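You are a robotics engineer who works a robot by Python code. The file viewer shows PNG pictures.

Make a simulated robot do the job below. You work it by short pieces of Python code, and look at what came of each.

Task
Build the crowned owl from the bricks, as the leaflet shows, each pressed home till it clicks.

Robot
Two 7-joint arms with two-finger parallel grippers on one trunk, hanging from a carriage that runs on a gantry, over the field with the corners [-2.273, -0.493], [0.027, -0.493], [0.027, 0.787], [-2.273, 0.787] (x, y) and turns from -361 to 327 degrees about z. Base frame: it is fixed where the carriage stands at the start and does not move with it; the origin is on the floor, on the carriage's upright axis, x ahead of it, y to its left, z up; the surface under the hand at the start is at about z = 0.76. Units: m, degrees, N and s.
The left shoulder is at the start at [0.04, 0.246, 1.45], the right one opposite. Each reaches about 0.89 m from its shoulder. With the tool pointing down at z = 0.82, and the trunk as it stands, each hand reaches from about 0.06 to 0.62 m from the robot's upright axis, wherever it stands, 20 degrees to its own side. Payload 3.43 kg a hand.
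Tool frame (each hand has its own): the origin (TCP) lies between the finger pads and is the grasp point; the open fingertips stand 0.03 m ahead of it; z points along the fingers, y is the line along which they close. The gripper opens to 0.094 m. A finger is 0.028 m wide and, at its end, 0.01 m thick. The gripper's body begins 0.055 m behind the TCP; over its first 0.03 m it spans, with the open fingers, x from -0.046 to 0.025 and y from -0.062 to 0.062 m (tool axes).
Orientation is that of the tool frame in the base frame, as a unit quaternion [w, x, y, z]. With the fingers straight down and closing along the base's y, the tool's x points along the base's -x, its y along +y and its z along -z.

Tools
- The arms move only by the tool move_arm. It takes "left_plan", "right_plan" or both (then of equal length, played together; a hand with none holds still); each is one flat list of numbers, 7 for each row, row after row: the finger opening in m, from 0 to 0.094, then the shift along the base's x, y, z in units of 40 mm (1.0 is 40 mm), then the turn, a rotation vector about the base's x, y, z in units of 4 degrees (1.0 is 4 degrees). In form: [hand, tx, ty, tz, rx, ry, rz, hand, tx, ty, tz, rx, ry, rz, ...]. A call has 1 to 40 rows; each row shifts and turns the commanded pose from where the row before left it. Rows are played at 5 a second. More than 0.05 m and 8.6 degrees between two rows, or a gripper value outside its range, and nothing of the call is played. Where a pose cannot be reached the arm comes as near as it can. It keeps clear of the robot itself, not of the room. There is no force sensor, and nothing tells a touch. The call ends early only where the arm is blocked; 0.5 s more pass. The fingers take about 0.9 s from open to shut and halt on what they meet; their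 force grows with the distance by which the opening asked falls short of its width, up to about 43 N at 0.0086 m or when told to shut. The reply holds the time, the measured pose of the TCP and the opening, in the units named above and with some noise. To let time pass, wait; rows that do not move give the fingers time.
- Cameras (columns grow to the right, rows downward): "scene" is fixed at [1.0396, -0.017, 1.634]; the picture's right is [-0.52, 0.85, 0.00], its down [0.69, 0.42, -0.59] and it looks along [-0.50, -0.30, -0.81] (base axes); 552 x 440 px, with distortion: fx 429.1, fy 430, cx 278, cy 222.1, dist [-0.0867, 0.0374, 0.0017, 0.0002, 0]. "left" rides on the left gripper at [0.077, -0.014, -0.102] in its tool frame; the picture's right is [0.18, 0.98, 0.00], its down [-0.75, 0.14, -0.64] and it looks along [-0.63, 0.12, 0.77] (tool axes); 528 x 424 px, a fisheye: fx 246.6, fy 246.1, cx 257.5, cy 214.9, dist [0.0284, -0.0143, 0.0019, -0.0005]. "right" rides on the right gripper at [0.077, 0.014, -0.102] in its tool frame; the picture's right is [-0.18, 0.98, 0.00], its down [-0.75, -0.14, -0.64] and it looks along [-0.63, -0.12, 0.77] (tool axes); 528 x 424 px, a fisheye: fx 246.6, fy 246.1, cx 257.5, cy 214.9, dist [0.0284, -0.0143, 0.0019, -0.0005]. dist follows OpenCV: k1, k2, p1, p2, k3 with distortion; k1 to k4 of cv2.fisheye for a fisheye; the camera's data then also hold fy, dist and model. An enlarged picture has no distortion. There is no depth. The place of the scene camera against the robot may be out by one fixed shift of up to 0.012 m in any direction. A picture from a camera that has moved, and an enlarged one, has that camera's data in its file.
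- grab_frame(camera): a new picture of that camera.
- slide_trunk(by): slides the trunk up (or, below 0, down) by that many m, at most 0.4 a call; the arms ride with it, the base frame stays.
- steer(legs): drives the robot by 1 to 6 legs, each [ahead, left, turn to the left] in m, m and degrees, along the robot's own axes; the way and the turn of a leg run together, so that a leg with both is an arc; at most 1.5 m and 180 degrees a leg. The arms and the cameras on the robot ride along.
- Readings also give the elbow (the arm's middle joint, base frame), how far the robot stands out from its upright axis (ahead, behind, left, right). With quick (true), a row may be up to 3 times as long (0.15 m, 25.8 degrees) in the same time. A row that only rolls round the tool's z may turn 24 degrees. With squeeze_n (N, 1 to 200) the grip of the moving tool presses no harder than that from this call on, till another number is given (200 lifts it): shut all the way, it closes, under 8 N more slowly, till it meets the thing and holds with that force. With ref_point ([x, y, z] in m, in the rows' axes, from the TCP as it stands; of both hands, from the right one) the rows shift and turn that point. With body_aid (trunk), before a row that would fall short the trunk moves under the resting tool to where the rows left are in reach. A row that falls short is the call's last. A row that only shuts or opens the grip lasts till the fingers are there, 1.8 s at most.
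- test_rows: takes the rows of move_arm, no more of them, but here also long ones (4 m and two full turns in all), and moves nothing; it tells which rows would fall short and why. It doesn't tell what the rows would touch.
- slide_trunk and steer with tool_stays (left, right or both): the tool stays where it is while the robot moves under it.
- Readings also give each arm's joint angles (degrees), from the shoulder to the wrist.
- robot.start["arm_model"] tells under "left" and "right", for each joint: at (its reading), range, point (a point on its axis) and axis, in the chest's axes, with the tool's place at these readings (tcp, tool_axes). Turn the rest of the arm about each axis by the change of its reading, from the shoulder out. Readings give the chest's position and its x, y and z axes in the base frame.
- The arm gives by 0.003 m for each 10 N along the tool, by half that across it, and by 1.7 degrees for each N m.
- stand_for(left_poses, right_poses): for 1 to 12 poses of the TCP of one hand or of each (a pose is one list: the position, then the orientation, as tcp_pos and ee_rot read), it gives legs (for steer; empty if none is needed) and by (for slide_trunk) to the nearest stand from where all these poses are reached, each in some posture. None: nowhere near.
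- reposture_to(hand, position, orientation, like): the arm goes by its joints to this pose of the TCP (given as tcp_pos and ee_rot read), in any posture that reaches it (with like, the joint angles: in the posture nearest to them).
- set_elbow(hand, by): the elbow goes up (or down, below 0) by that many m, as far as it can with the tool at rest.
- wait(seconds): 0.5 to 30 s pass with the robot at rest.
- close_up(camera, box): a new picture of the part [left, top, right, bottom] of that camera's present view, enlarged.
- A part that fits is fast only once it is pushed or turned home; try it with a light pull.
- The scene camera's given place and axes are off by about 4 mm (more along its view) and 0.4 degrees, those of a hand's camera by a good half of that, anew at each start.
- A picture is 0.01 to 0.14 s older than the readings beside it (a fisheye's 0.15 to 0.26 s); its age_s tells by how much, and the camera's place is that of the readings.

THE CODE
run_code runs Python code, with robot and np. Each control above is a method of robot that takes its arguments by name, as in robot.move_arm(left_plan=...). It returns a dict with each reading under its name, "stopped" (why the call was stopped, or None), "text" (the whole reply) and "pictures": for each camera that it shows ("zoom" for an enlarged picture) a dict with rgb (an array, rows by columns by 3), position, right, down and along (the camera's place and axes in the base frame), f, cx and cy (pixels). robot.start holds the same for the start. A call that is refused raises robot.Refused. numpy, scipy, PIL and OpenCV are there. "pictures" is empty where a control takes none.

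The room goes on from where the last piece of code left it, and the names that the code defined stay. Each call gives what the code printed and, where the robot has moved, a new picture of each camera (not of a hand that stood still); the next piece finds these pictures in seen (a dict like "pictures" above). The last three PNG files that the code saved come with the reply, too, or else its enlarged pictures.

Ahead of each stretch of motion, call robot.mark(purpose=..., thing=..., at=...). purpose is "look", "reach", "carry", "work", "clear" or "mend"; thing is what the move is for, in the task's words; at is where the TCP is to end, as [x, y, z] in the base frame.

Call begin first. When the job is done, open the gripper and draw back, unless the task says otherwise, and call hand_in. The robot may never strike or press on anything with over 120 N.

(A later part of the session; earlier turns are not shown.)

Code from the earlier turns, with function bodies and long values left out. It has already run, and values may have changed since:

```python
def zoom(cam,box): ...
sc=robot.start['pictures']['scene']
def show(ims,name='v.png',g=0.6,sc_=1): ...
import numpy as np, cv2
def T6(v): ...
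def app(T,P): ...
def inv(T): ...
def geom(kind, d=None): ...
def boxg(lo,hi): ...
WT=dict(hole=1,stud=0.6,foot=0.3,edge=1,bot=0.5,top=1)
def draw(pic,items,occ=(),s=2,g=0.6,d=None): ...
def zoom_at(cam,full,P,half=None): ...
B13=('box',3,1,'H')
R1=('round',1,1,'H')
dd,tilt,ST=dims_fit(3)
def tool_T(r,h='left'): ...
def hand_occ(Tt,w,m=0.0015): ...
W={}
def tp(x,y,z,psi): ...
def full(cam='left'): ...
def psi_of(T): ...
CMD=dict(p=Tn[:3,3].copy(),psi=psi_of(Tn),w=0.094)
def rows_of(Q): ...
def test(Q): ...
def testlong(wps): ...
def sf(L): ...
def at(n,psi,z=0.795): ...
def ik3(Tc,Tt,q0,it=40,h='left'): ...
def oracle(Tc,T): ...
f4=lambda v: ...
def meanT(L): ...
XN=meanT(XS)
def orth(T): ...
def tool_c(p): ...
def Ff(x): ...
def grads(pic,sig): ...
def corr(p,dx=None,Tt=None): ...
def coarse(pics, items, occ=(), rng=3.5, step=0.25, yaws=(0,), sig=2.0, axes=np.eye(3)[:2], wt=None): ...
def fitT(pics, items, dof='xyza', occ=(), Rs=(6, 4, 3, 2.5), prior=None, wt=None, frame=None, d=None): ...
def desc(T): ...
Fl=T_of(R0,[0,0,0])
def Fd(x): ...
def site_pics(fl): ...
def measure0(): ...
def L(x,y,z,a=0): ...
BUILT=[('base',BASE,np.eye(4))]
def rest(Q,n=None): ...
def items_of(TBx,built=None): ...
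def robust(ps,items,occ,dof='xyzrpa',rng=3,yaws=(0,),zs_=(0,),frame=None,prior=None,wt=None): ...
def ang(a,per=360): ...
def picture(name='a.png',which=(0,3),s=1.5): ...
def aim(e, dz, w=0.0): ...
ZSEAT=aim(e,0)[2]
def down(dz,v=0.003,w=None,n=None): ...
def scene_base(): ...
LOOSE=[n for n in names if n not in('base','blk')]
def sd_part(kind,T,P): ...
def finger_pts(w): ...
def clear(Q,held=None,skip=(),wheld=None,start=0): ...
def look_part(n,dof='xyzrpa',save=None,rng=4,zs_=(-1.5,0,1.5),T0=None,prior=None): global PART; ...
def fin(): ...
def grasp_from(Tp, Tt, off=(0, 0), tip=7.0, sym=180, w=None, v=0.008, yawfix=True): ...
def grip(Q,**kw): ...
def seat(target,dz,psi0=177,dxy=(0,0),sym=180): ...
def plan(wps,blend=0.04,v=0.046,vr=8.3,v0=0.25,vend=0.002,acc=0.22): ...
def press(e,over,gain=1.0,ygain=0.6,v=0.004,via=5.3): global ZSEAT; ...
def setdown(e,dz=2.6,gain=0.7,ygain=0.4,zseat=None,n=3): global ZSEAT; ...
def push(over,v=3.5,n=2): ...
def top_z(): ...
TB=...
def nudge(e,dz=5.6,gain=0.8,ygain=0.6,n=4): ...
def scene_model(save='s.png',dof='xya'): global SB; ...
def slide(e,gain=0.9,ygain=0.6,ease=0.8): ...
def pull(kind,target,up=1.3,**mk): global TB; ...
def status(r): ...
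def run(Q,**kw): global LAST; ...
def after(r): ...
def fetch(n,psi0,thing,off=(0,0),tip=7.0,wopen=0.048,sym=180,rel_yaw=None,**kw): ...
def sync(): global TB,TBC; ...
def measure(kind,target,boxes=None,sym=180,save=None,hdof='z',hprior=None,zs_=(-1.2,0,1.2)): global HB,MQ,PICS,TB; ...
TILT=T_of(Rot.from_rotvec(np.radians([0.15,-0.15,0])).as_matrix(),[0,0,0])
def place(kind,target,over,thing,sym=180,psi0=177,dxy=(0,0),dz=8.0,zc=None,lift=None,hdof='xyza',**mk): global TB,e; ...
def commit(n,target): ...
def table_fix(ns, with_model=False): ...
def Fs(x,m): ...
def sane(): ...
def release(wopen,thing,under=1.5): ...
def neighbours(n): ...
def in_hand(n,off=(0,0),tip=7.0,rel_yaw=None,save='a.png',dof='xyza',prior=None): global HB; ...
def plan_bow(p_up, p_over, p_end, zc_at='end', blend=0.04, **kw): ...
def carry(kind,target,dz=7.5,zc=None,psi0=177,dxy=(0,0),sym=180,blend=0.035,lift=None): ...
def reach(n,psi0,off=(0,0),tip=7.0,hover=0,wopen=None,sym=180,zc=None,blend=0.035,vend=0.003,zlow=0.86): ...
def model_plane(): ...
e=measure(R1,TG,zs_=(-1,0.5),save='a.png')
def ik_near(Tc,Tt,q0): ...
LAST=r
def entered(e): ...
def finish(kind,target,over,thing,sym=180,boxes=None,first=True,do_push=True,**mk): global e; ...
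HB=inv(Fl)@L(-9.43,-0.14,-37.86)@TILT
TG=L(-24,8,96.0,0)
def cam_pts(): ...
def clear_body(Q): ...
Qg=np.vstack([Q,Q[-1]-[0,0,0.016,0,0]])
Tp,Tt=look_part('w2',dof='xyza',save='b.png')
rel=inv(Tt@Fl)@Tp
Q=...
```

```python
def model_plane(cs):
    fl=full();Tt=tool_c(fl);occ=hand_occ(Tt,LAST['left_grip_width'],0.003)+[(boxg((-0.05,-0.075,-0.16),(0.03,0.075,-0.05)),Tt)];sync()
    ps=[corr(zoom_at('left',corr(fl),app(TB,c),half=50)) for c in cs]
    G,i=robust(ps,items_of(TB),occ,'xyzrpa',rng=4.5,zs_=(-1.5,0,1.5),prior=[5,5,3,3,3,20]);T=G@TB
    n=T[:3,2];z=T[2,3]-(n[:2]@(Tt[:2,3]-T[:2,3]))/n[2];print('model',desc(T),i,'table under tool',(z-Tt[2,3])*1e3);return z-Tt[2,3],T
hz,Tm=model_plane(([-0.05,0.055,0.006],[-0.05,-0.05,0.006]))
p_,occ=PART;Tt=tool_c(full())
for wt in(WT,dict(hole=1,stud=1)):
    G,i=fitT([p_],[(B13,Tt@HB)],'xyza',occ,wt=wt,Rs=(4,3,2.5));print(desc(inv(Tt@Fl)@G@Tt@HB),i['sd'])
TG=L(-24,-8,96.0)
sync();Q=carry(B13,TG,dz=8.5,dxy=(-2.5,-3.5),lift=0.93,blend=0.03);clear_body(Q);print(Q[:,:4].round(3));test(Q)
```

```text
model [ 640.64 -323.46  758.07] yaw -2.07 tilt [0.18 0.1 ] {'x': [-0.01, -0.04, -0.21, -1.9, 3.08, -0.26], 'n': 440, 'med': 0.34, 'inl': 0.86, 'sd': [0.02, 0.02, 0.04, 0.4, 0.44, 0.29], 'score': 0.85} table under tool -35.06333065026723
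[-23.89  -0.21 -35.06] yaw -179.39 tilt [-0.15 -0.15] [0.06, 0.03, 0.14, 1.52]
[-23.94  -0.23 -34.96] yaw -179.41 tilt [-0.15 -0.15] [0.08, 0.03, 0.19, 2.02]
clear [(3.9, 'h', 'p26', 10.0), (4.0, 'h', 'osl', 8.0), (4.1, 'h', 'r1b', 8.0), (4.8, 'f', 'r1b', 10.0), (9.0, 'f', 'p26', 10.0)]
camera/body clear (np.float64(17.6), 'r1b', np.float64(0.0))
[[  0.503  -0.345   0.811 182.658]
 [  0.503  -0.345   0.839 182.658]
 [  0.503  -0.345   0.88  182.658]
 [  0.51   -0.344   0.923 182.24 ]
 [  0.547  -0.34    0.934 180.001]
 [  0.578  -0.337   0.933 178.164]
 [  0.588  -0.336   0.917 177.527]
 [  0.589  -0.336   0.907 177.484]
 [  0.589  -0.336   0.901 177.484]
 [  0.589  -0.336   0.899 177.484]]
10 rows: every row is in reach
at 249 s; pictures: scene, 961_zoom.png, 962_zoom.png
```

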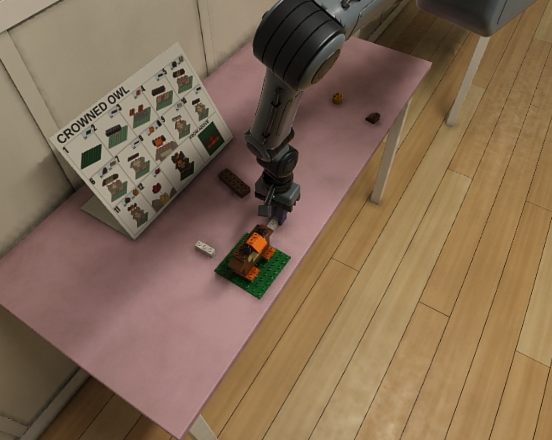

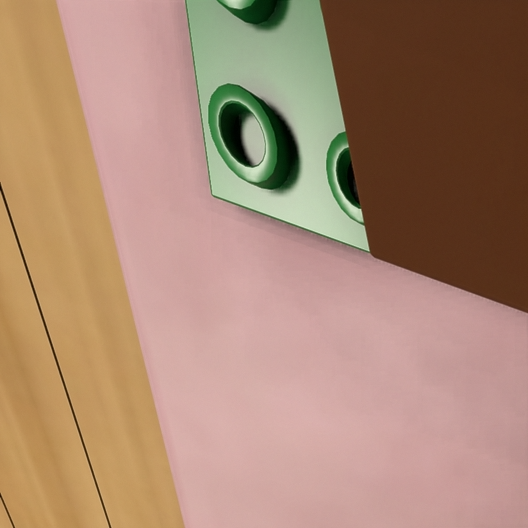

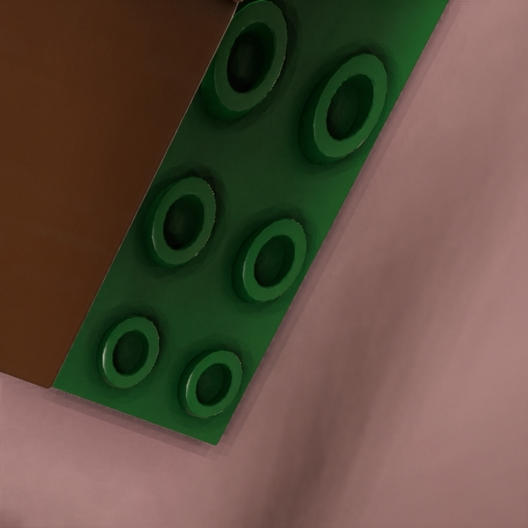

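```python
BOX=([200,5,330,135],[115,30,245,160],[280,45,410,175],[212,100,312,200])
ok=place(B13,TG,6.0,'white 1x3 brick',dz=8.5,dxy=(-2.5,-3.0),lift=0.93,hdof='z',do_push=False);fin()
```

```text
clear [(3.5, 'h', 'osl', 8.2), (3.6, 'h', 'r1b', 9.0), (3.9, 'h', 'p26', 10.0), (4.7, 'f', 'r1b', 10.0), (9.0, 'f', 'p26', 10.0)]
10 rows: every row is in reach
t 252.1 off [-1.6 -0.2  0.5] w 0.0146 q [58, 121, -112, 115, -38, -4, 0] 
Traceback (most recent call last):
  File "code89", line 3, in <module>
    ok=place(B13,TG,6.0,'white 1x3 brick',dz=8.5,dxy=(-2.5,-3.0),lift=0.93,hdof='z',do_push=False);fin()
  File "code61", line 15, in place
    e=measure(kind,target,sym=sym,zs_=(-1.5,0,1.5),hdof=hdof,hprior=[dict(x=0.2,y=0.2,z=0.15,a=5,p=10,r=10)[c] for c in hdof],**mk)
TypeError: measure() got an unexpected keyword argument 'do_push'
at 252 s; pictures: scene, left
```

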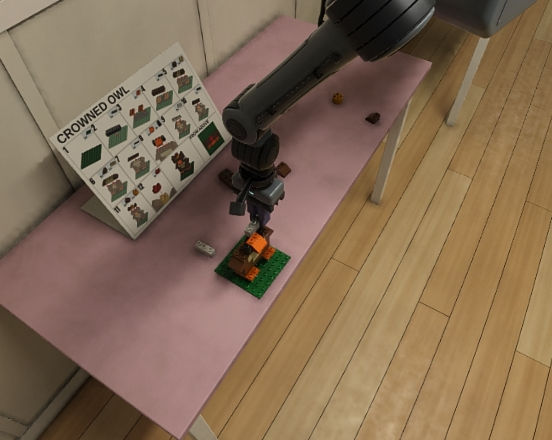

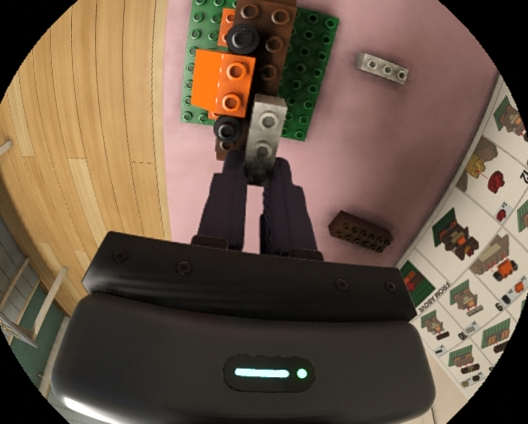

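```python
def place(kind,target,over,thing,sym=180,psi0=177,dxy=(0,0),dz=8.0,zc=None,lift=None,hdof='xyza',do_push=True,**mk):
    global TB,e
    sync();robot.mark(purpose='carry',thing=thing,at=seat(target,0,psi0,sym=sym)[:3].tolist())
    Q=carry(kind,target,dz=dz,psi0=psi0,dxy=dxy,sym=sym,zc=zc,lift=lift);clear_body(Q)
    if 'every row' not in test(Q): return False
    r=run(rest(Q,4))
    e=measure(kind,target,sym=sym,zs_=(-1.5,0,1.5),hdof=hdof,hprior=[dict(x=0.2,y=0.2,z=0.15,a=5,p=10,r=10)[c] for c in hdof],**mk)
    return finish(kind,target,over,thing,sym,do_push=do_push,**mk)
BOX=([200,5,330,135],[140,20,260,140],[270,30,390,150],[215,88,315,188])
e=measure(B13,TG,zs_=(-1.5,0,1.5),hdof='xyza',hprior=[0.2,0.2,0.1,5])
ok=finish(B13,TG,6.0,'white 1x3 brick',do_push=False);fin()
```

```text
held [-23.89  -0.18 -35.04] yaw -179.38 tilt [-0.15 -0.15] [[-0.0, 0.04, 0.01, 0.78], 388, 0.35, 0.89] | base [ 640.17 -324.18  759.53] yaw -2.07 tilt [0.08 0.1 ] [4385, 0.4, 0.85, 0.83]
ERR xyz [-4.04 -3.34  8.02] yaw 0.42 tilt [ 0.04 -0.08] cmd [ 588.91 -335.35  898.75]
t 253.4 off [-1.3 -1.8  0.2] w 0.0146 q [58, 121, -112, 114, -38, -3, 0] 
   held [-23.89  -0.18 -35.03] yaw -179.38 tilt [-0.15 -0.15] [[0.0], 388, 0.33, 0.86] | base [ 640.68 -325.11  759.16] yaw -2.02 tilt [0.11 0.07] [4356, 0.38, 0.86, 0.85]
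ERR xyz [-1.06 -1.15  6.6 ] yaw -0.07 tilt [ 0.04 -0.11] cmd [ 592.24 -332.68  896.63]
t 254.9 off [-0.7 -0.9  0.4] w 0.0146 q [58, 120, -113, 114, -37, -4, -1] 
   held [-23.89  -0.18 -35.03] yaw -179.38 tilt [-0.15 -0.15] [[0.01], 363, 0.28, 0.88] | base [ 640.97 -326.19  758.92] yaw -1.99 tilt [0.13 0.09] [4313, 0.39, 0.86, 0.86]
ERR xyz [-0.03 -0.04  2.99] yaw -0.15 tilt [-0.06  0.  ] cmd [ 593.07 -331.85  892.92]
ENTERED
at 255 s; pictures: scene, left, a.png
```

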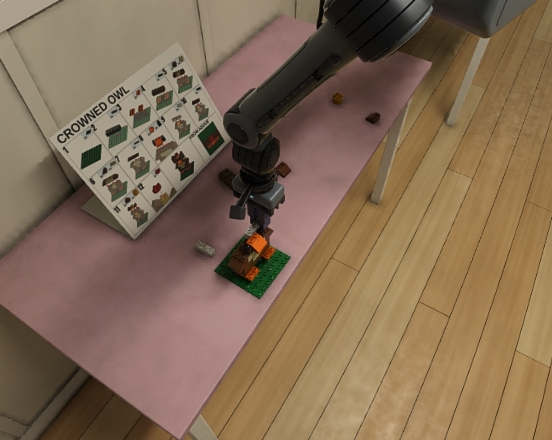

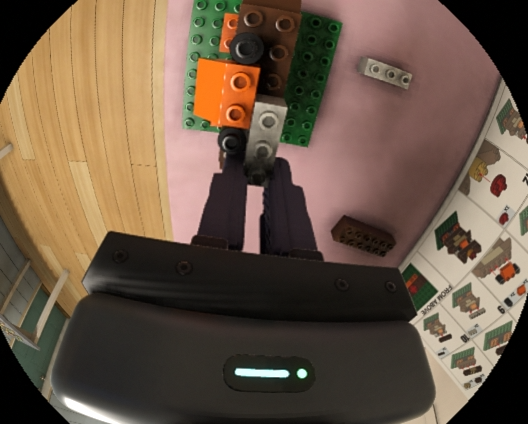

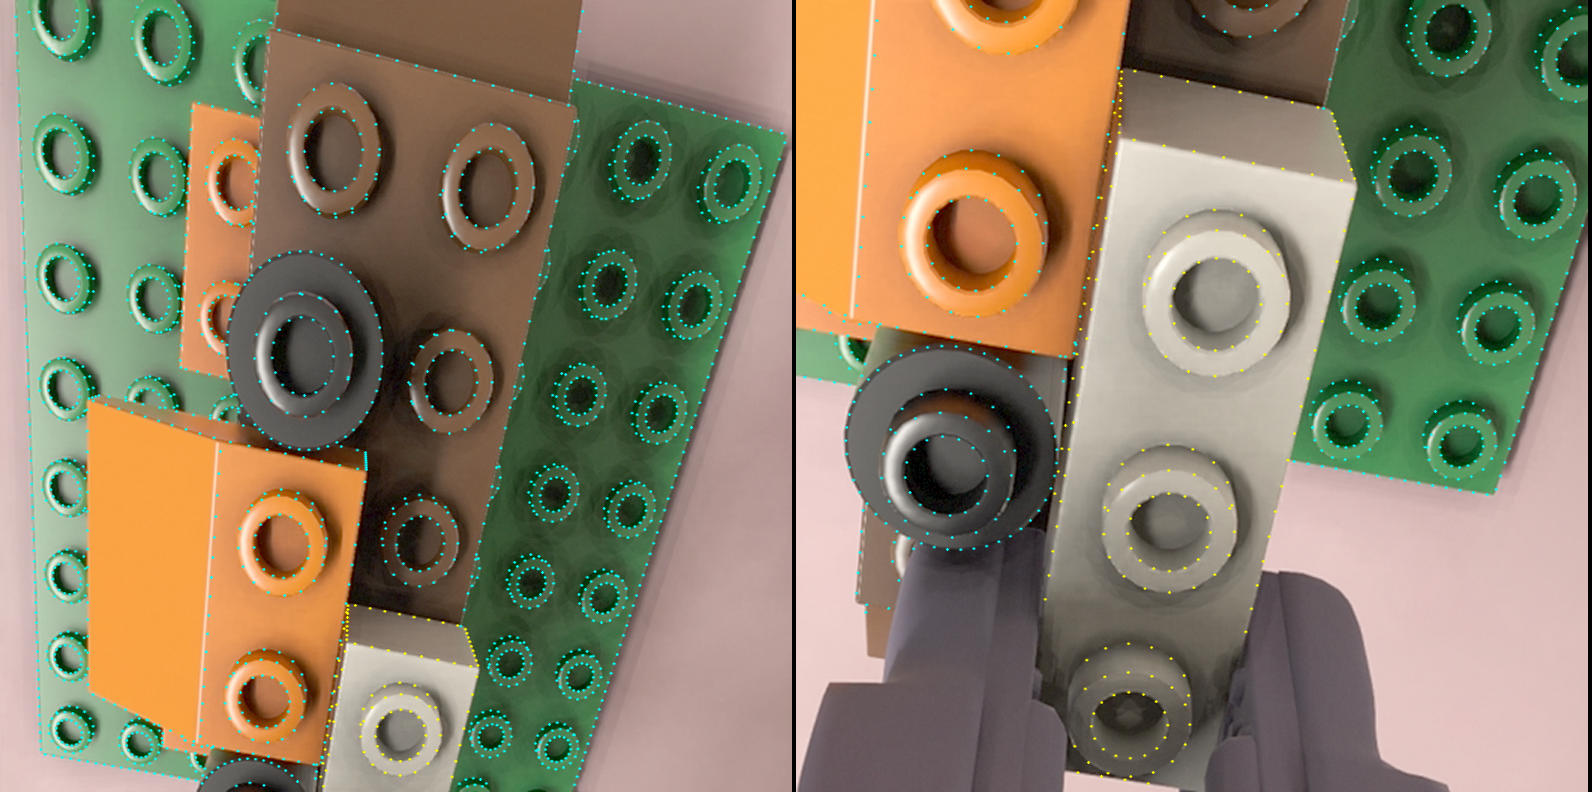

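```python
def run_tilt(Q,dty):
    global LAST
    Q=np.array(Q,float);rows=np.array(rows_of(Q)).reshape(-1,7);rows[:,5]=np.array(dty)/4
    r=robot.move_arm(left_plan=[float(v) for v in rows.ravel()]);CMD.update(p=Q[-1,:3].copy(),psi=Q[-1,3],w=Q[-1,4]);LAST=r;status(r);return r
def push_tilt(over,deg):
    z0=(CMD['p'][2]-ZSEAT)*1e3;p=CMD['p'].copy();m=3
    Q=[np.r_[p[0]+0.035*np.radians(deg)*(i+1)/m,p[1],ZSEAT+z/1e3,CMD['psi'],0] for i,z in enumerate(np.linspace(z0,-over,m+1)[1:])]
    return run_tilt(rest(np.array(Q),3),[deg/m]*m+[0]*3)
def ends(kind,target):
    ps,occ,Tb,k=PICS;a=geom(kind)['a'];P=app(inv(TB)@Tb,[[-a,0,0],[a,0,0]]);print('ends x,gap',[(round(p[0]*1e3,1),round((p[2]-target[2,3])*1e3,2)) for p in P])
HB0=HB.copy()
r=push_tilt(6.0,0.6)
e=measure(B13,TG,zs_=(-1.5,0),hdof='zp',hprior=[1,10],save='a.png');ends(B13,TG);fin()
```

```text
t 256.2 off [-2.6 -1.9  6.8] w 0.0146 q [58, 120, -113, 114, -36, -4, 0] 
   held [-23.89  -0.18 -34.95] yaw -179.38 tilt [-0.21 -0.15] [[0.09, -1.13], 333, 0.3, 0.88] | base [ 640.   -324.76  758.74] yaw -1.94 tilt [ 0.16 -0.06] [4238, 0.37, 0.86, 0.86]
ERR xyz [-0.01 -0.08 -0.08] yaw -0.09 tilt [0.15 0.11] cmd [ 593.43 -331.85  884.02]
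ends x,gap [(np.float64(-47.7), np.float64(-0.02)), (np.float64(-0.3), np.float64(-0.14))]
at 256 s; pictures: scene, left, a.png
```

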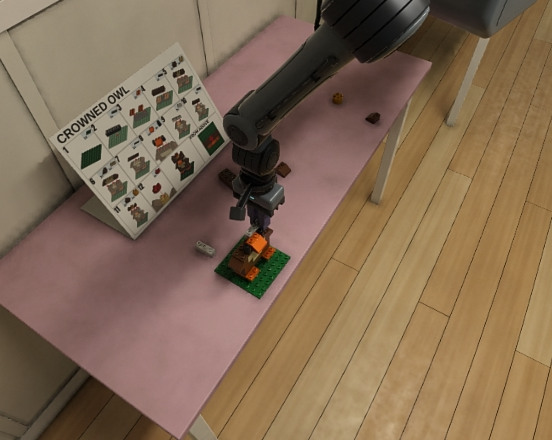

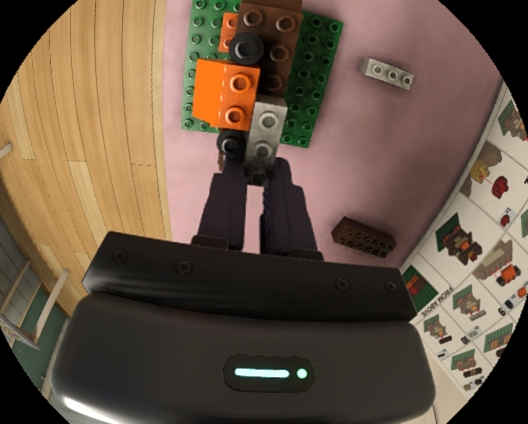

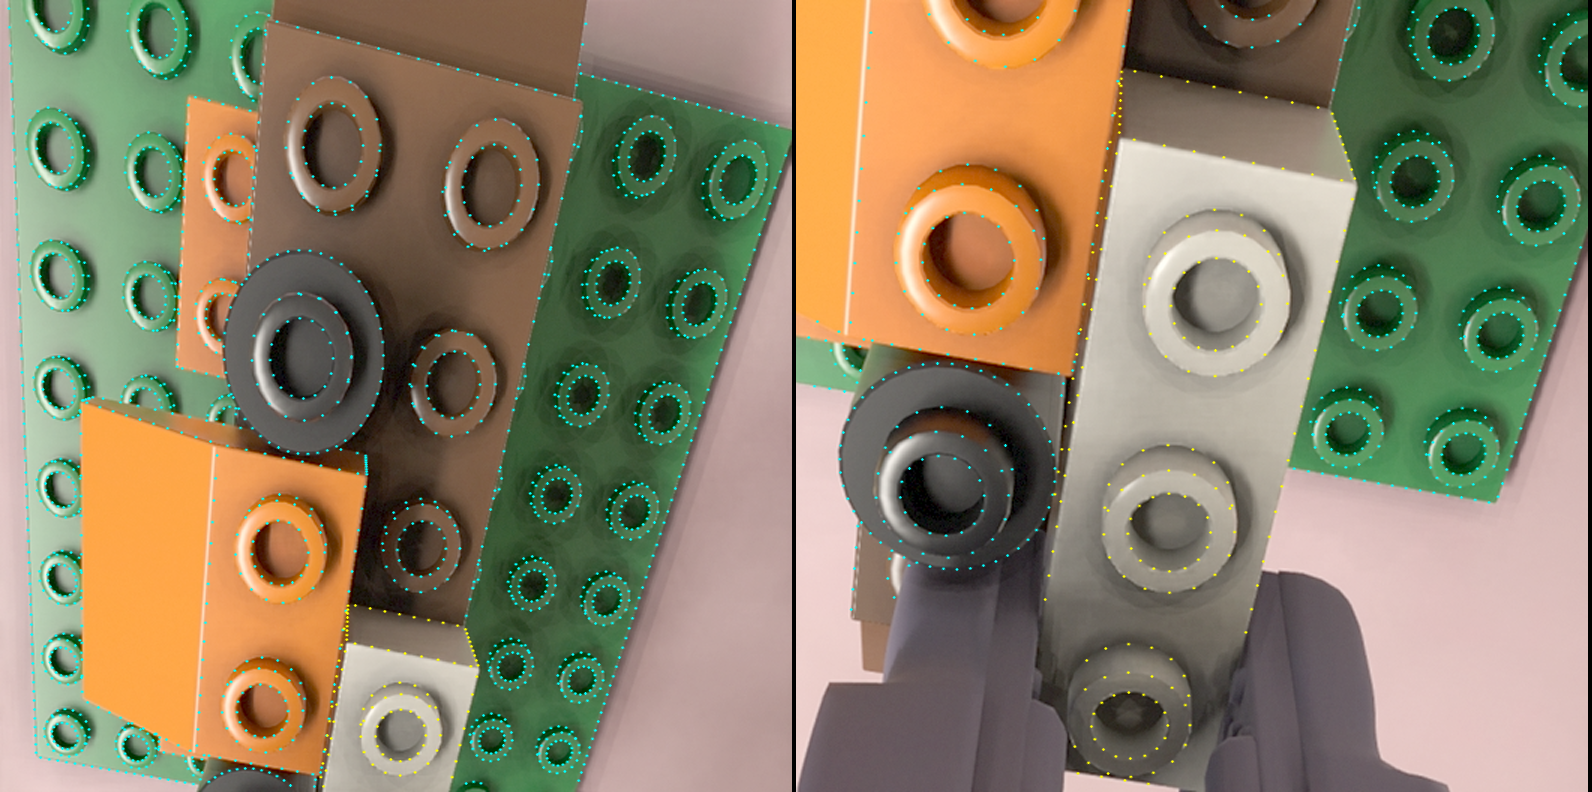

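```python
def release_tilt(wopen,thing,deg,under=0.8):
    robot.mark(purpose='clear',thing=thing,at=[*map(float,CMD['p'][:2]),float(ZSEAT+0.05)])
    p=CMD['p'].copy();a=CMD['psi'];z=ZSEAT-under/1e3;dx=-0.035*np.radians(deg)
    return run_tilt([[p[0]+dx/2,p[1],(p[2]+z)/2,a,0],[p[0]+dx,p[1],z,a,0],[p[0]+dx,p[1],z,a,wopen]],[-deg/2,-deg/2,0])
commit('w2',TG)
r=release_tilt(0.024,'white 1x3 brick',0.6)
Q=reach('w1',90,off=(24,0),tip=7.5,hover=15,wopen=0.032,zlow=0.93,zc=0.945,blend=0.03);clear(Q,start=0.2)
Qg=np.vstack([Q,Q[-1]-[0,0,0.016,0,0]]);clear_body(Qg);print(Q[:,:4].round(3));test(Qg)
```

```text
t 257.3 off [-0.5 -1.7  0.7] w 0.0235 q [57, 120, -113, 113, -37, -3, 0] 
clear [(9.0, 'f', 'w1', 17.9), (9.8, 'f', 'r1b', 1.5), (10.7, 'f', 'w2', 1.5), (20.9, 'f', 'osl', 1.5), (28.5, 'f', 'p26', 1.5)]
clear [(1.0, 'f', 'r1b', 0.2), (3.2, 'f', 'p26', 0.2), (3.5, 'f', 'w2', 1.0), (8.8, 'f', 'w1', 18.0), (9.6, 'f', 'sl2', 0.2)]
camera/body clear (np.float64(66.1), 'w2', np.float64(0.0))
[[  0.593  -0.332   0.904 177.218]
 [  0.595  -0.335   0.931 175.415]
 [  0.601  -0.346   0.941 168.006]
 [  0.608  -0.358   0.942 160.116]
 [  0.614  -0.37    0.941 152.225]
 [  0.621  -0.382   0.939 144.335]
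 [  0.628  -0.394   0.938 136.445]
 [  0.635  -0.406   0.937 128.554]
 [  0.642  -0.418   0.935 120.664]
 [  0.648  -0.431   0.934 112.773]
 [  0.655  -0.443   0.932 104.883]
 [  0.662  -0.455   0.927  96.992]
 [  0.668  -0.465   0.902  90.234]
 [  0.668  -0.465   0.866  90.193]
 [  0.668  -0.465   0.839  90.193]
 [  0.668  -0.465   0.824  90.193]
 [  0.668  -0.465   0.816  90.193]
 [  0.668  -0.465   0.812  90.193]]
19 rows: every row is in reach
at 257 s; pictures: scene, left
```

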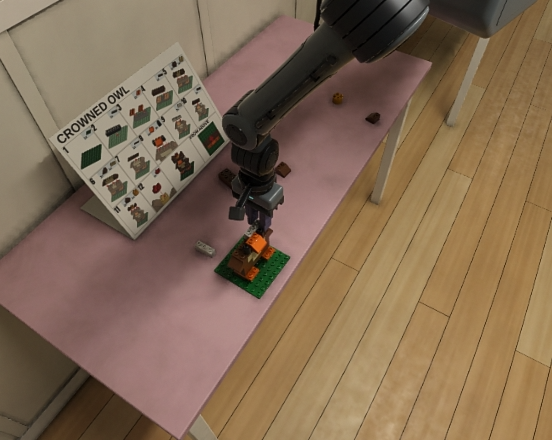

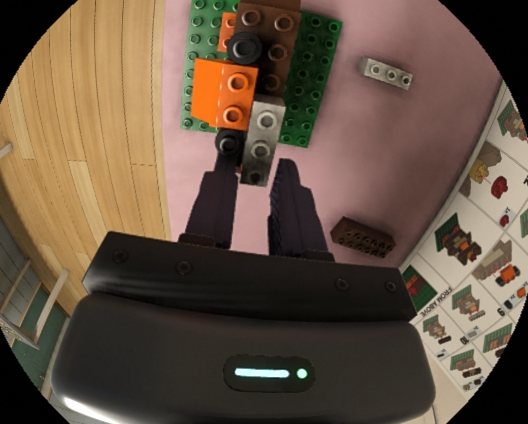

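```python
Q[0,0]-=0.003;Q[1,0]-=0.002;clear(Q,start=0.6)
robot.mark(purpose='reach',thing='white 1x3 brick',at=(Q[-1,:3]-[0,0,0.015]).tolist())
r=run(rest(Q,3))
Tp,Tt=look_part('w1',dof='xyza')
rel=inv(Tt@Fl)@Tp;scene_model(save='b.png')
if abs(rel[0,3]*1e3-24)<4.5 and abs(rel[1,3])<0.004 and abs(rel[2,3]*1e3+52.5)<4:
    Q,_=grasp_from(Tp,Tt,off=(24,0),tip=7.2)
    r=grip(Q)
    in_hand('w1',off=(24,0),tip=7.2)
fin()
```

```text
clear [(2.9, 'f', 'r1b', 0.6), (3.4, 'f', 'w2', 1.0), (8.8, 'f', 'w1', 18.0), (9.1, 'f', 'p26', 0.6), (15.5, 'f', 'sl2', 0.6)]
t 261.6 off [-1.2 -1.   0.1] w 0.0319 q [36, 92, -95, 77, -32, 12, -84] 
w1 [ 669.31 -439.4   759.47] yaw 90.25 tilt [0. 0.] {'n': 238, 'med': 0.6, 'inl': 0.68, 'score': 0.86, 'sd': [0.15, 0.02, 0.2, 1.33]} 
   vs map [ 1.7  1.7 -0.2]  in tool [ 24.55  -2.42 -52.85] yaw 0.14 tilt [-0.23  0.11]
scene: base moved [-4.58 -1.22  0.  ] yaw 0.96 -> [ 639.7 -326.2  759.7] {'n': 3379, 'med': 0.27, 'inl': 0.92}
t 263.8 off [-0.1 -0.6 -0.2] w 0.0142 q [35, 89, -96, 74, -30, 14, -83] 
w1 [ 670.95 -439.96  759.79] yaw 88.96 tilt [0.31 0.01] {'n': 76, 'med': 0.42, 'inl': 0.78, 'score': 0.8, 'sd': [0.24, 0.06, 0.32, 2.47]} 
   vs map [3.4 1.2 0.1]  in tool [ 23.57  -0.14 -36.06] yaw -1.61 tilt [-0.16 -0.15]
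   neighbours []
at 264 s; pictures: scene, left, a.png
```

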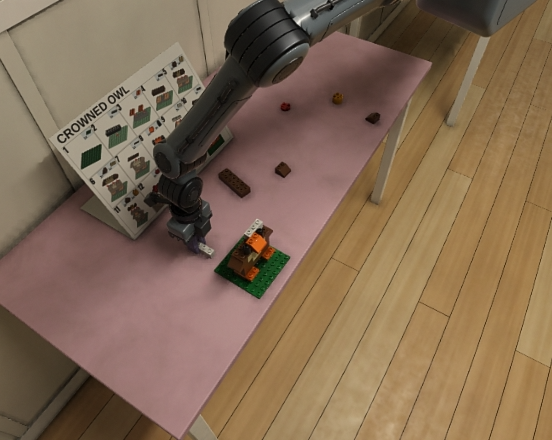

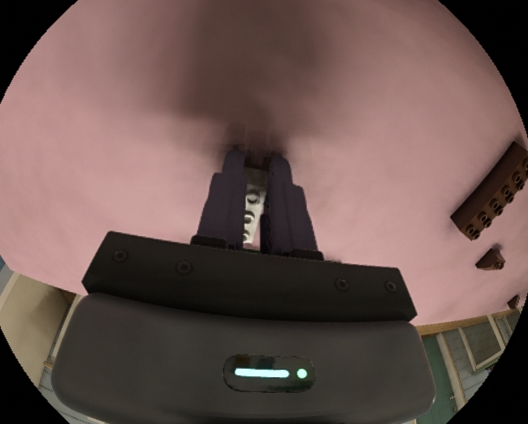

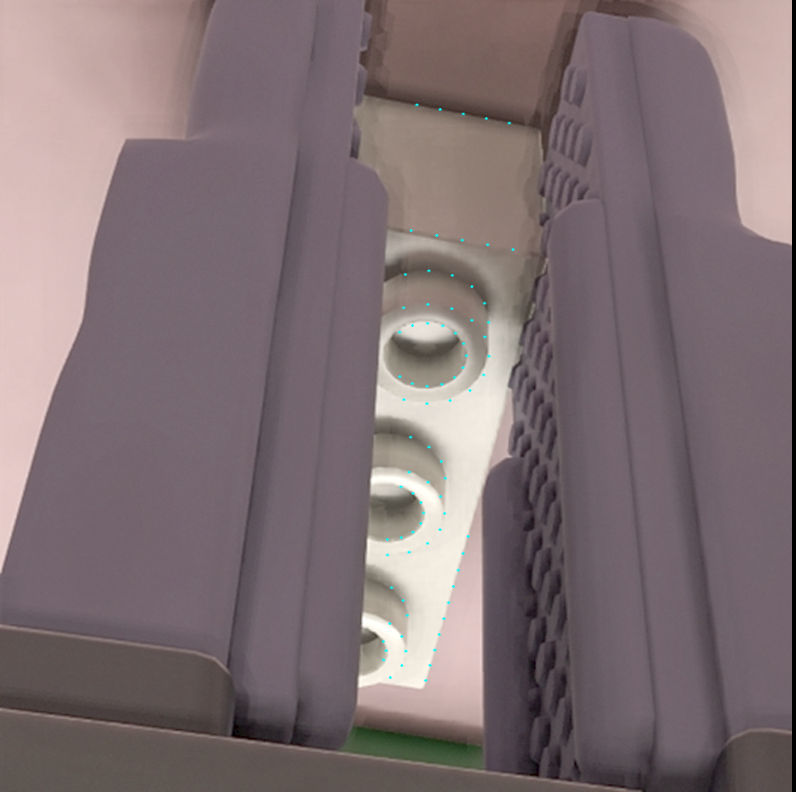

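```python
Pt=table_fix(['brB','sl3'])
fl=full();Tt=tool_c(fl);pz=corr(zoom('left',[212,160,300,248]));occ=hand_occ(Tt,LAST['left_grip_width']+0.001,0.0003)
for a0 in(-1.5,0,1):
    T=Tt@Fl@L(24,0,Pt[2,3]*1e3)@TILT@L(0,0,0,a0)
    b=coarse([pz],[(B13,T)],occ,rng=1.5,step=0.15,sig=1.5);T=b[1]@T
    G,i=fitT([pz],[(B13,T)],'xya',occ,Rs=(6,4,3,2.5),wt=dict(WT,foot=0.1,edge=1));T=G@T;print(round(b[0],2),desc(inv(Tt@Fl)@T),i)
zs_=zoom_at('scene',sc,ST['w1'][:3,3]+[0,0.01,0.01]);Toff=W['w1']@inv(ST['w1']);oc=hand_occ(inv(Toff)@Tt,0.015,0.002)
b=coarse([zs_],[(B13,ST['w1'])],oc,sig=1.0,yaws=(-2,-1,0,1,2));G,i=fitT([zs_],[(B13,b[1]@ST['w1'])],'xya',oc,Rs=(3,2,2));T2=G@b[1]@ST['w1'];print('scene',desc(Toff@T2),i,'tool psi',psi_of(Tt),psi_of(tool_T(LAST)))
show([draw(pz,[(B13,T)],s=2,g=0.7,occ=occ),draw(zs_,[(B13,T2)],s=2,occ=oc)],'a.png',g=1);fin()
```

```text
table in tool [  0.72  -1.45 -36.26] yaw -0.43 tilt [-0.25  0.04] {'x': [-0.16, -0.3, -0.51, 1.56, 2.06, -1.63], 'n': 1081, 'med': 0.31, 'inl': 0.91, 'sd': [0.25, 0.23, 0.32, 0.99, 1.09, 1.08], 'score': 0.61}
0.76 [ 23.67  -0.2  -36.26] yaw -1.34 tilt [-0.15 -0.15] {'x': [-0.02, 0.1, 2.86], 'n': 107, 'med': 0.35, 'inl': 0.76, 'sd': [0.03, 0.02, 1.62]}
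0.67 [ 23.68  -0.2  -36.26] yaw -1.34 tilt [-0.15 -0.15] {'x': [-0.17, 0.1, -23.33], 'n': 107, 'med': 0.36, 'inl': 0.74, 'sd': [0.03, 0.02, 1.62]}
0.6 [ 23.67  -0.21 -36.26] yaw -1.29 tilt [-0.15 -0.15] {'x': [-0.02, 0.08, -39.89], 'n': 106, 'med': 0.37, 'inl': 0.75, 'sd': [0.03, 0.02, 1.61]}
scene [ 669.74 -440.92  759.7 ] yaw 89.31 tilt [ 0. -0.] {'x': [-0.06, -0.17, 1.99], 'n': 156, 'med': 0.21, 'inl': 0.94, 'sd': [0.08, 0.09, 6.58]} tool psi 90.56958669961611 90.48647056079545
at 264 s; pictures: none, as the robot has not moved
```

```python
HB=inv(Fl)@L(23.67,-0.2,-36.26)@TILT@L(0,0,0,-1.3)
BOX=([200,65,330,195],[120,60,250,190],[275,75,405,205],[212,160,300,248]);TG=L(24,-8,96.0)
sync();robot.mark(purpose='carry',thing='white 1x3 brick',at=seat(TG,0)[:3].tolist())
Q=carry(B13,TG,dz=8.5,dxy=(3,-3.3),lift=0.93,blend=0.03);clear_body(Q)
if 'every row' in test(Q):
    r=run(rest(Q,4))
    e=measure(B13,TG,zs_=(-1.5,0,1.5),hdof='xya',hprior=[0.3,0.3,15],save='a.png');fin()
```

```text
clear [(3.5, 'h', 'w2', 15.8), (3.8, 'h', 'osl', 16.0), (3.9, 'h', 'p26', 18.0), (4.0, 'h', 'r1a', 18.0), (4.8, 'f', 'r1a', 16.6)]
camera/body clear (np.float64(74.4), 'sl1', np.float64(0.0))
18 rows: every row is in reach
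t 268.3 off [-0.1  0.5 -2.4] w 0.0142 q [60, 118, -113, 96, -40, 9, -8] 
   held [ 23.66  -0.35 -36.26] yaw -1.10 tilt [-0.15 -0.15] [[-0.01, -0.15, 3.41], 81, 0.36, 0.77] | base [ 640.86 -327.56  759.58] yaw -2.00 tilt [0.11 0.26] [2586, 0.28, 0.87, 0.82]
ERR xyz [ 1.1  -2.14  7.39] yaw 0.16 tilt [-0.09 -0.26] cmd [ 689.99 -338.94  899.96]
at 268 s; pictures: scene, left, a.png
```

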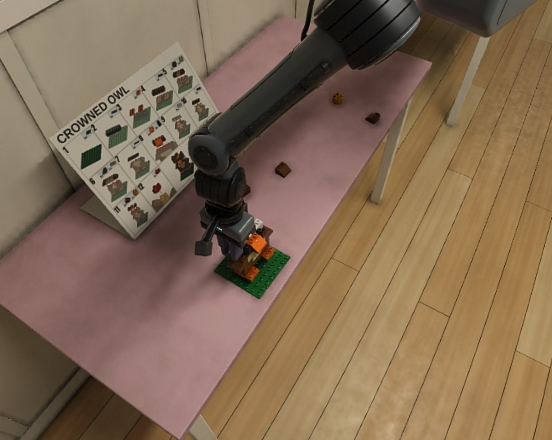

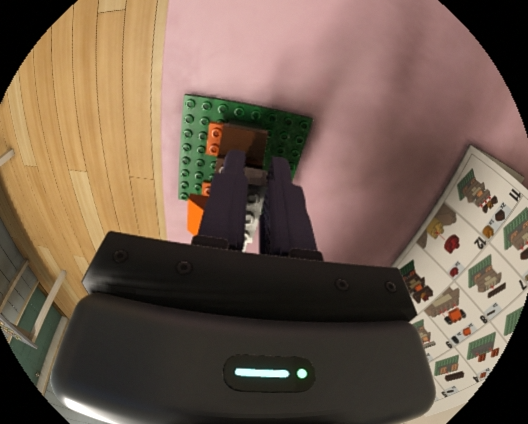

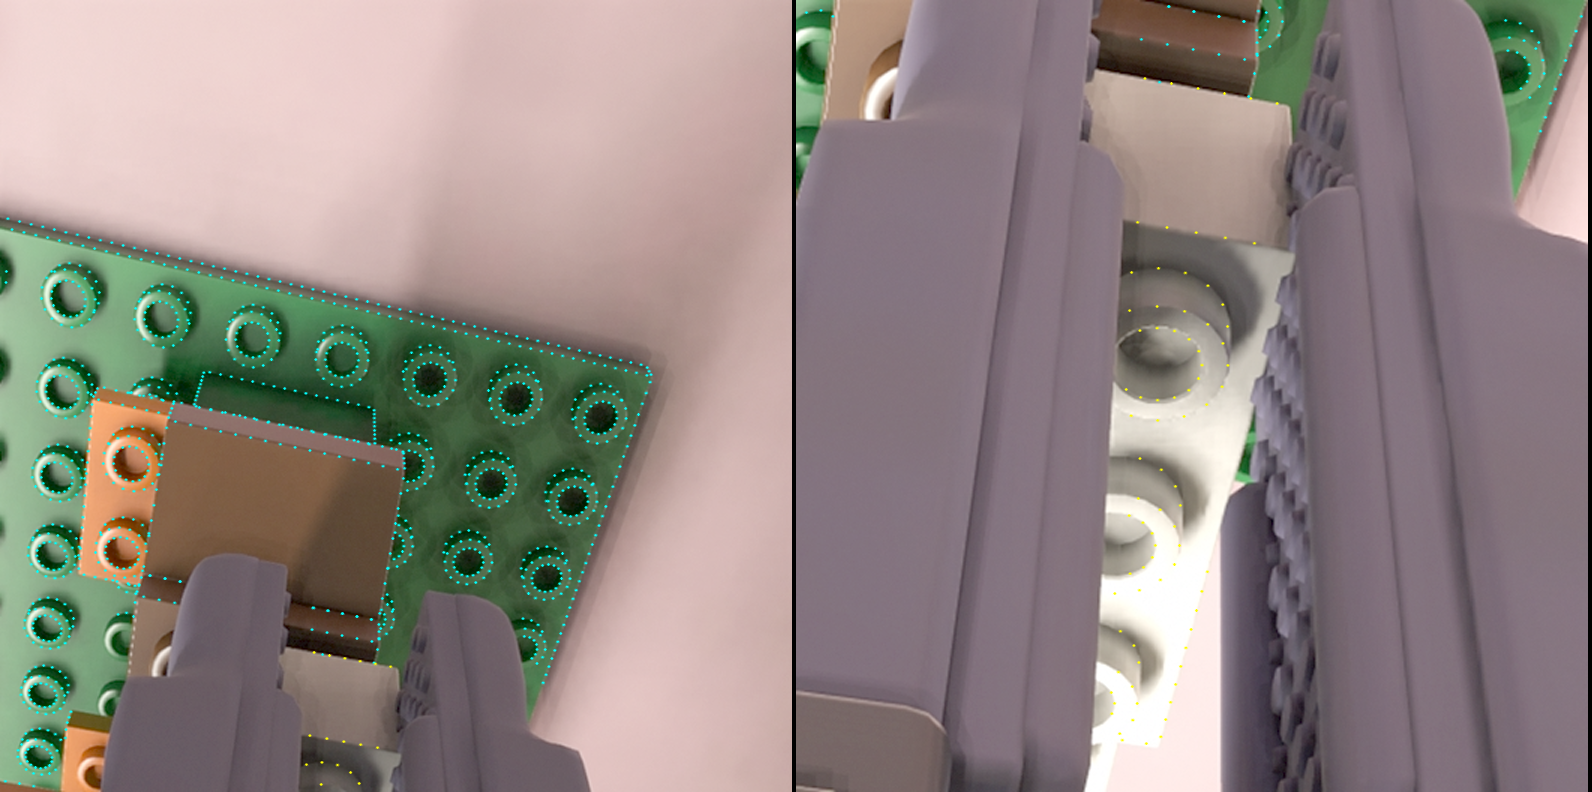

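```python
ok=finish(B13,TG,6.0,'white 1x3 brick',do_push=False)
if ok:
    r=push_tilt(6.0,-0.6)
    e=measure(B13,TG,zs_=(-1.5,0),hdof='zp',hprior=[1,10],save='a.png');ends(B13,TG)
fin()
```

```text
t 269.4 off [-1.3 -0.7 -0.8] w 0.0142 q [60, 118, -114, 96, -39, 9, -8] 
   held [ 23.66  -0.35 -36.27] yaw -1.10 tilt [-0.15 -0.15] [[-0.01], 79, 0.41, 0.8] | base [ 640.09 -325.54  758.28] yaw -2.01 tilt [0.08 0.11] [2548, 0.28, 0.86, 0.82]
ERR xyz [ 0.29 -0.81  5.29] yaw 0.16 tilt [-0.1  -0.27] cmd [ 689.17 -337.25  898.47]
t 270.7 off [-0.8 -1.  -0.2] w 0.0142 q [60, 117, -114, 96, -39, 9, -8] 
   held [ 23.66  -0.35 -36.28] yaw -1.10 tilt [-0.15 -0.15] [[-0.02], 80, 0.5, 0.75] | base [ 641.22 -326.86  758.47] yaw -2.02 tilt [0.09 0.25] [2538, 0.28, 0.88, 0.82]
ERR xyz [-0.28 -1.67  3.84] yaw 0.16 tilt [-0.08 -0.26] cmd [ 688.97 -336.66  896.08]
t 272.2 off [-0.9 -2.8  1.1] w 0.0141 q [60, 118, -114, 96, -39, 9, -8] 
   held [ 23.66  -0.35 -36.27] yaw -1.10 tilt [-0.15 -0.15] [[-0.01], 79, 0.51, 0.71] | base [ 639.94 -326.8   759.55] yaw -1.96 tilt [0.11 0.11] [2560, 0.27, 0.87, 0.82]
ERR xyz [-0.05 -0.05  5.52] yaw 0.17 tilt [-0.08 -0.26] cmd [ 689.28 -335.21  896.08]
NOT ENTERED
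at 272 s; pictures: scene, a.png
```

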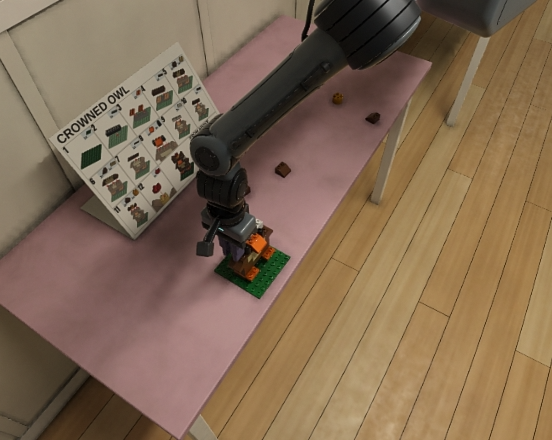

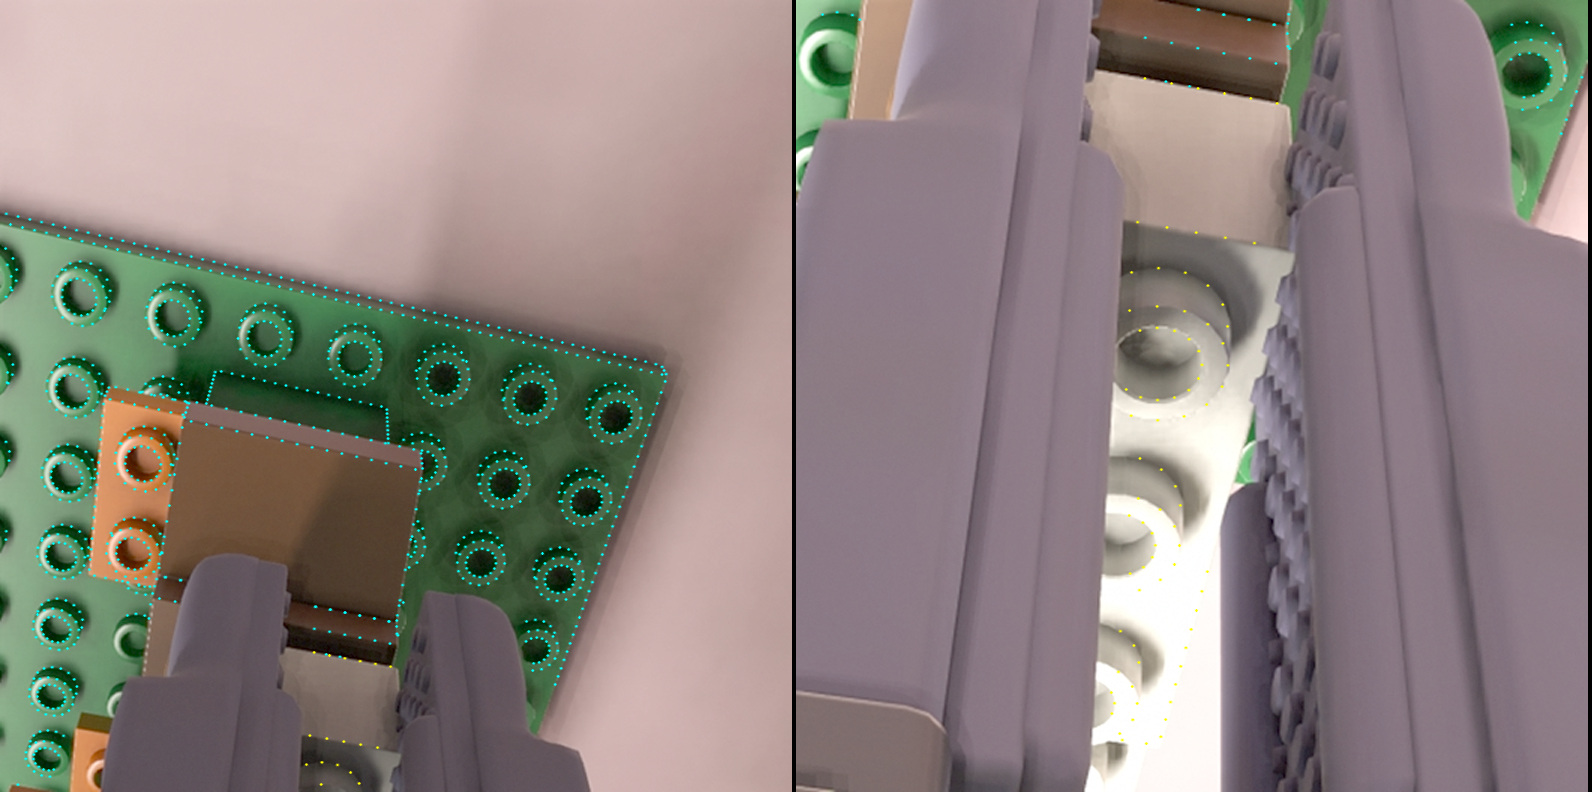

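```python
ZSEAT-=0.0015
r=push(-1.6,v=1.0,n=3);e=measure(B13,TG,zs_=(-1.5,0))
for it in range(2):
    if entered(e) or np.hypot(e[0],e[1])<0.45: break
    r=slide(e,ease=1.1);e=measure(B13,TG,zs_=(-1.5,0))
if entered(e):
    r=push_tilt(5.5,-0.6);TILTED=True
    e=measure(B13,TG,zs_=(-1.5,0),hdof='zp',hprior=[1,10]);ends(B13,TG)
picture();fin()
```

```text
t 273.5 off [-1.5 -1.3  2.9] w 0.0141 q [60, 117, -114, 95, -38, 9, -8] 
   held [ 23.66  -0.35 -36.28] yaw -1.10 tilt [-0.15 -0.15] [[-0.02], 80, 0.57, 0.71] | base [ 639.1  -325.8   759.69] yaw -1.94 tilt [0.16 0.1 ] [2583, 0.27, 0.87, 0.83]
ERR xyz [-0.04 -0.08  2.68] yaw 0.10 tilt [ 0.09 -0.25] cmd [ 689.28 -335.21  893.28]
t 274.8 off [-1.  -0.4  5.1] w 0.0141 q [60, 117, -115, 95, -38, 9, -8] 
   held [ 23.66  -0.35 -36.2 ] yaw -1.10 tilt [-0.26 -0.15] [[0.06, -1.88], 79, 0.61, 0.71] | base [ 641.12 -326.5   759.01] yaw -1.85 tilt [0.19 0.08] [2521, 0.29, 0.87, 0.83]
ERR xyz [-0.02 -0.17 -0.35] yaw 0.10 tilt [ 0.08 -0.06] cmd [ 688.91 -335.21  886.18]
ends x,gap [(np.float64(47.7), np.float64(-0.38)), (np.float64(0.3), np.float64(-0.31))]
at 275 s; pictures: scene, left, a.png
```

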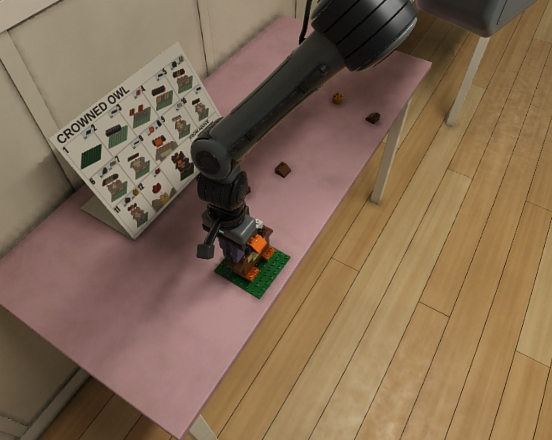

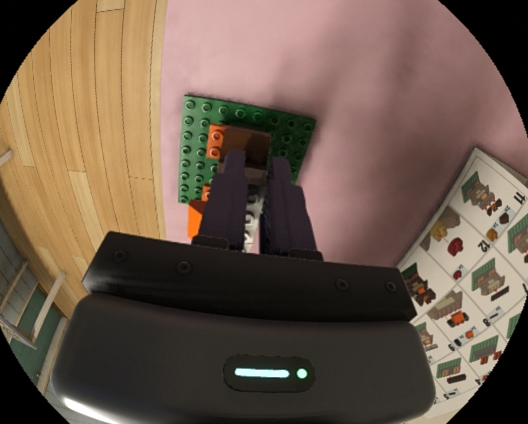

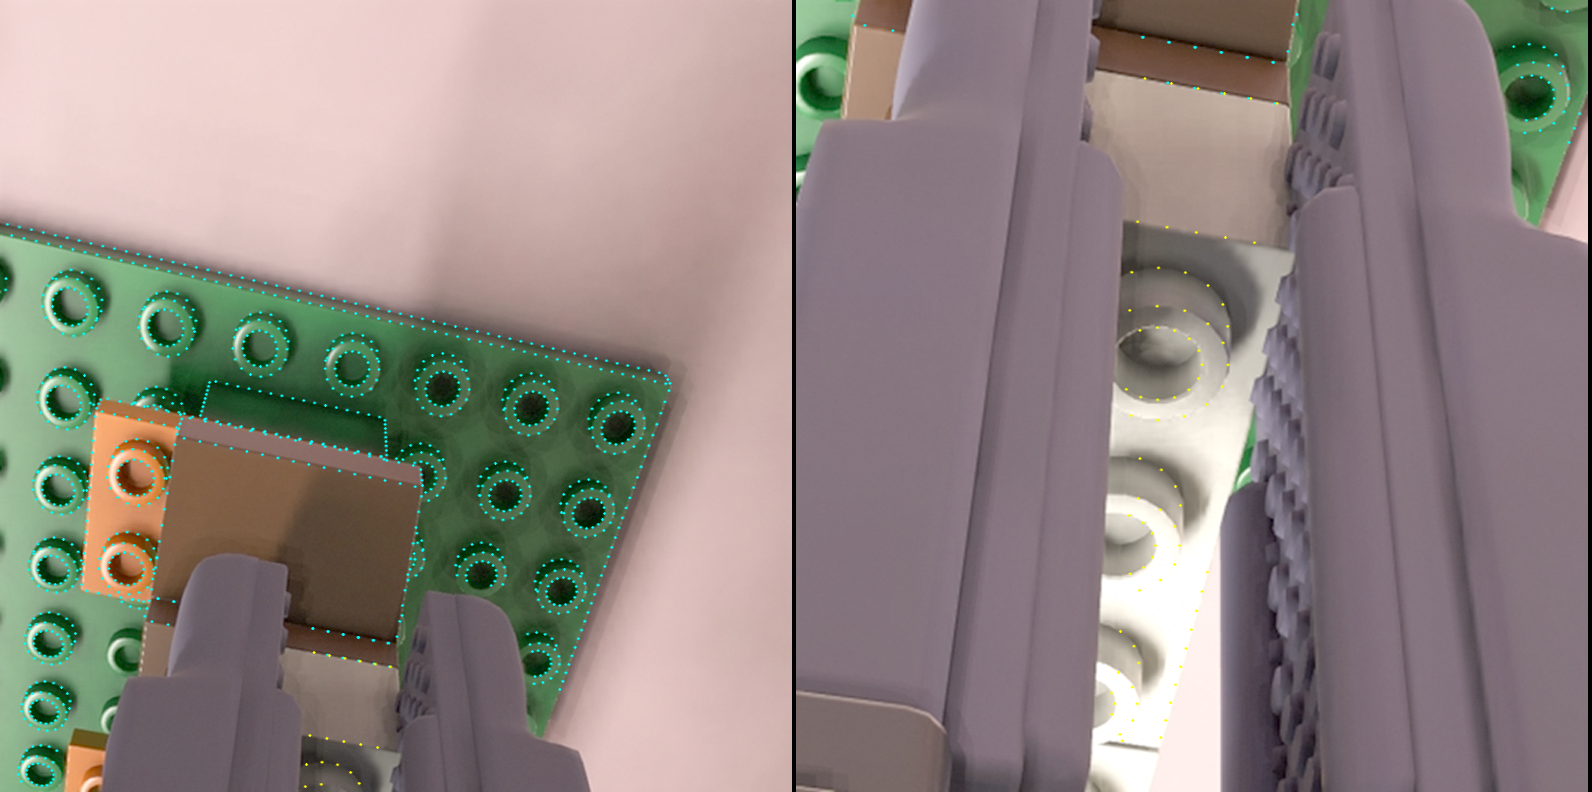

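```python
commit('w1',TG)
r=release_tilt(0.024,'white 1x3 brick',-0.6,under=0.3)
Q=reach('brB',254,tip=7,wopen=0.048,zlow=0.90,zc=0.945,blend=0.03);Q[0,0]+=0.003;Q[1,0]+=0.004;clear(Q,start=0.6);clear_body(Q)
robot.mark(purpose='reach',thing='brown 2x6 brick',at=Q[-1,:3].tolist())
if 'every row' in test(Q):
    r=grip(Q);in_hand('brB',tip=7,save='b.png');z=scene_model(save='a.png')
fin()
```

```text
t 275.9 off [ 0.3 -0.9 -0.4] w 0.0244 q [60, 117, -115, 95, -38, 9, -8] 
clear [(8.3, 'f', 'brB', 15.9), (12.8, 'f', 'r1a', 1.5), (14.0, 'f', 'w1', 1.5), (22.4, 'f', 'osl', 1.5), (27.6, 'f', 'w2', 4.3)]
clear [(3.6, 'f', 'w1', 0.8), (4.0, 'f', 'r1a', 0.6), (8.3, 'f', 'brB', 16.0), (11.6, 'f', 'p26', 0.6), (18.0, 'f', 'sl1', 0.6)]
camera/body clear (np.float64(68.2), 'osl', np.float64(0.0))
16 rows: every row is in reach
t 280.5 off [-1.  -1.1 -0.4] w 0.0303 q [64, 83, -114, 100, -40, -11, 101] 
brB [ 460.82 -500.93  758.75] yaw 74.07 tilt [-0.02  0.26] {'n': 587, 'med': 0.22, 'inl': 0.95, 'score': 0.86, 'sd': [0.04, 0.02, 0.07, 0.6]} 
   vs map [-0.8  0.7 -0.9]  in tool [ -1.29  -0.06 -37.25] yaw 179.75 tilt [-0.15 -0.15]
   neighbours []
scene: base moved [-3.3  -1.22  0.  ] yaw 1.06 -> [ 641.  -326.2  759.7] {'n': 3328, 'med': 0.31, 'inl': 0.91}
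at 281 s; pictures: scene, left, b.png
```

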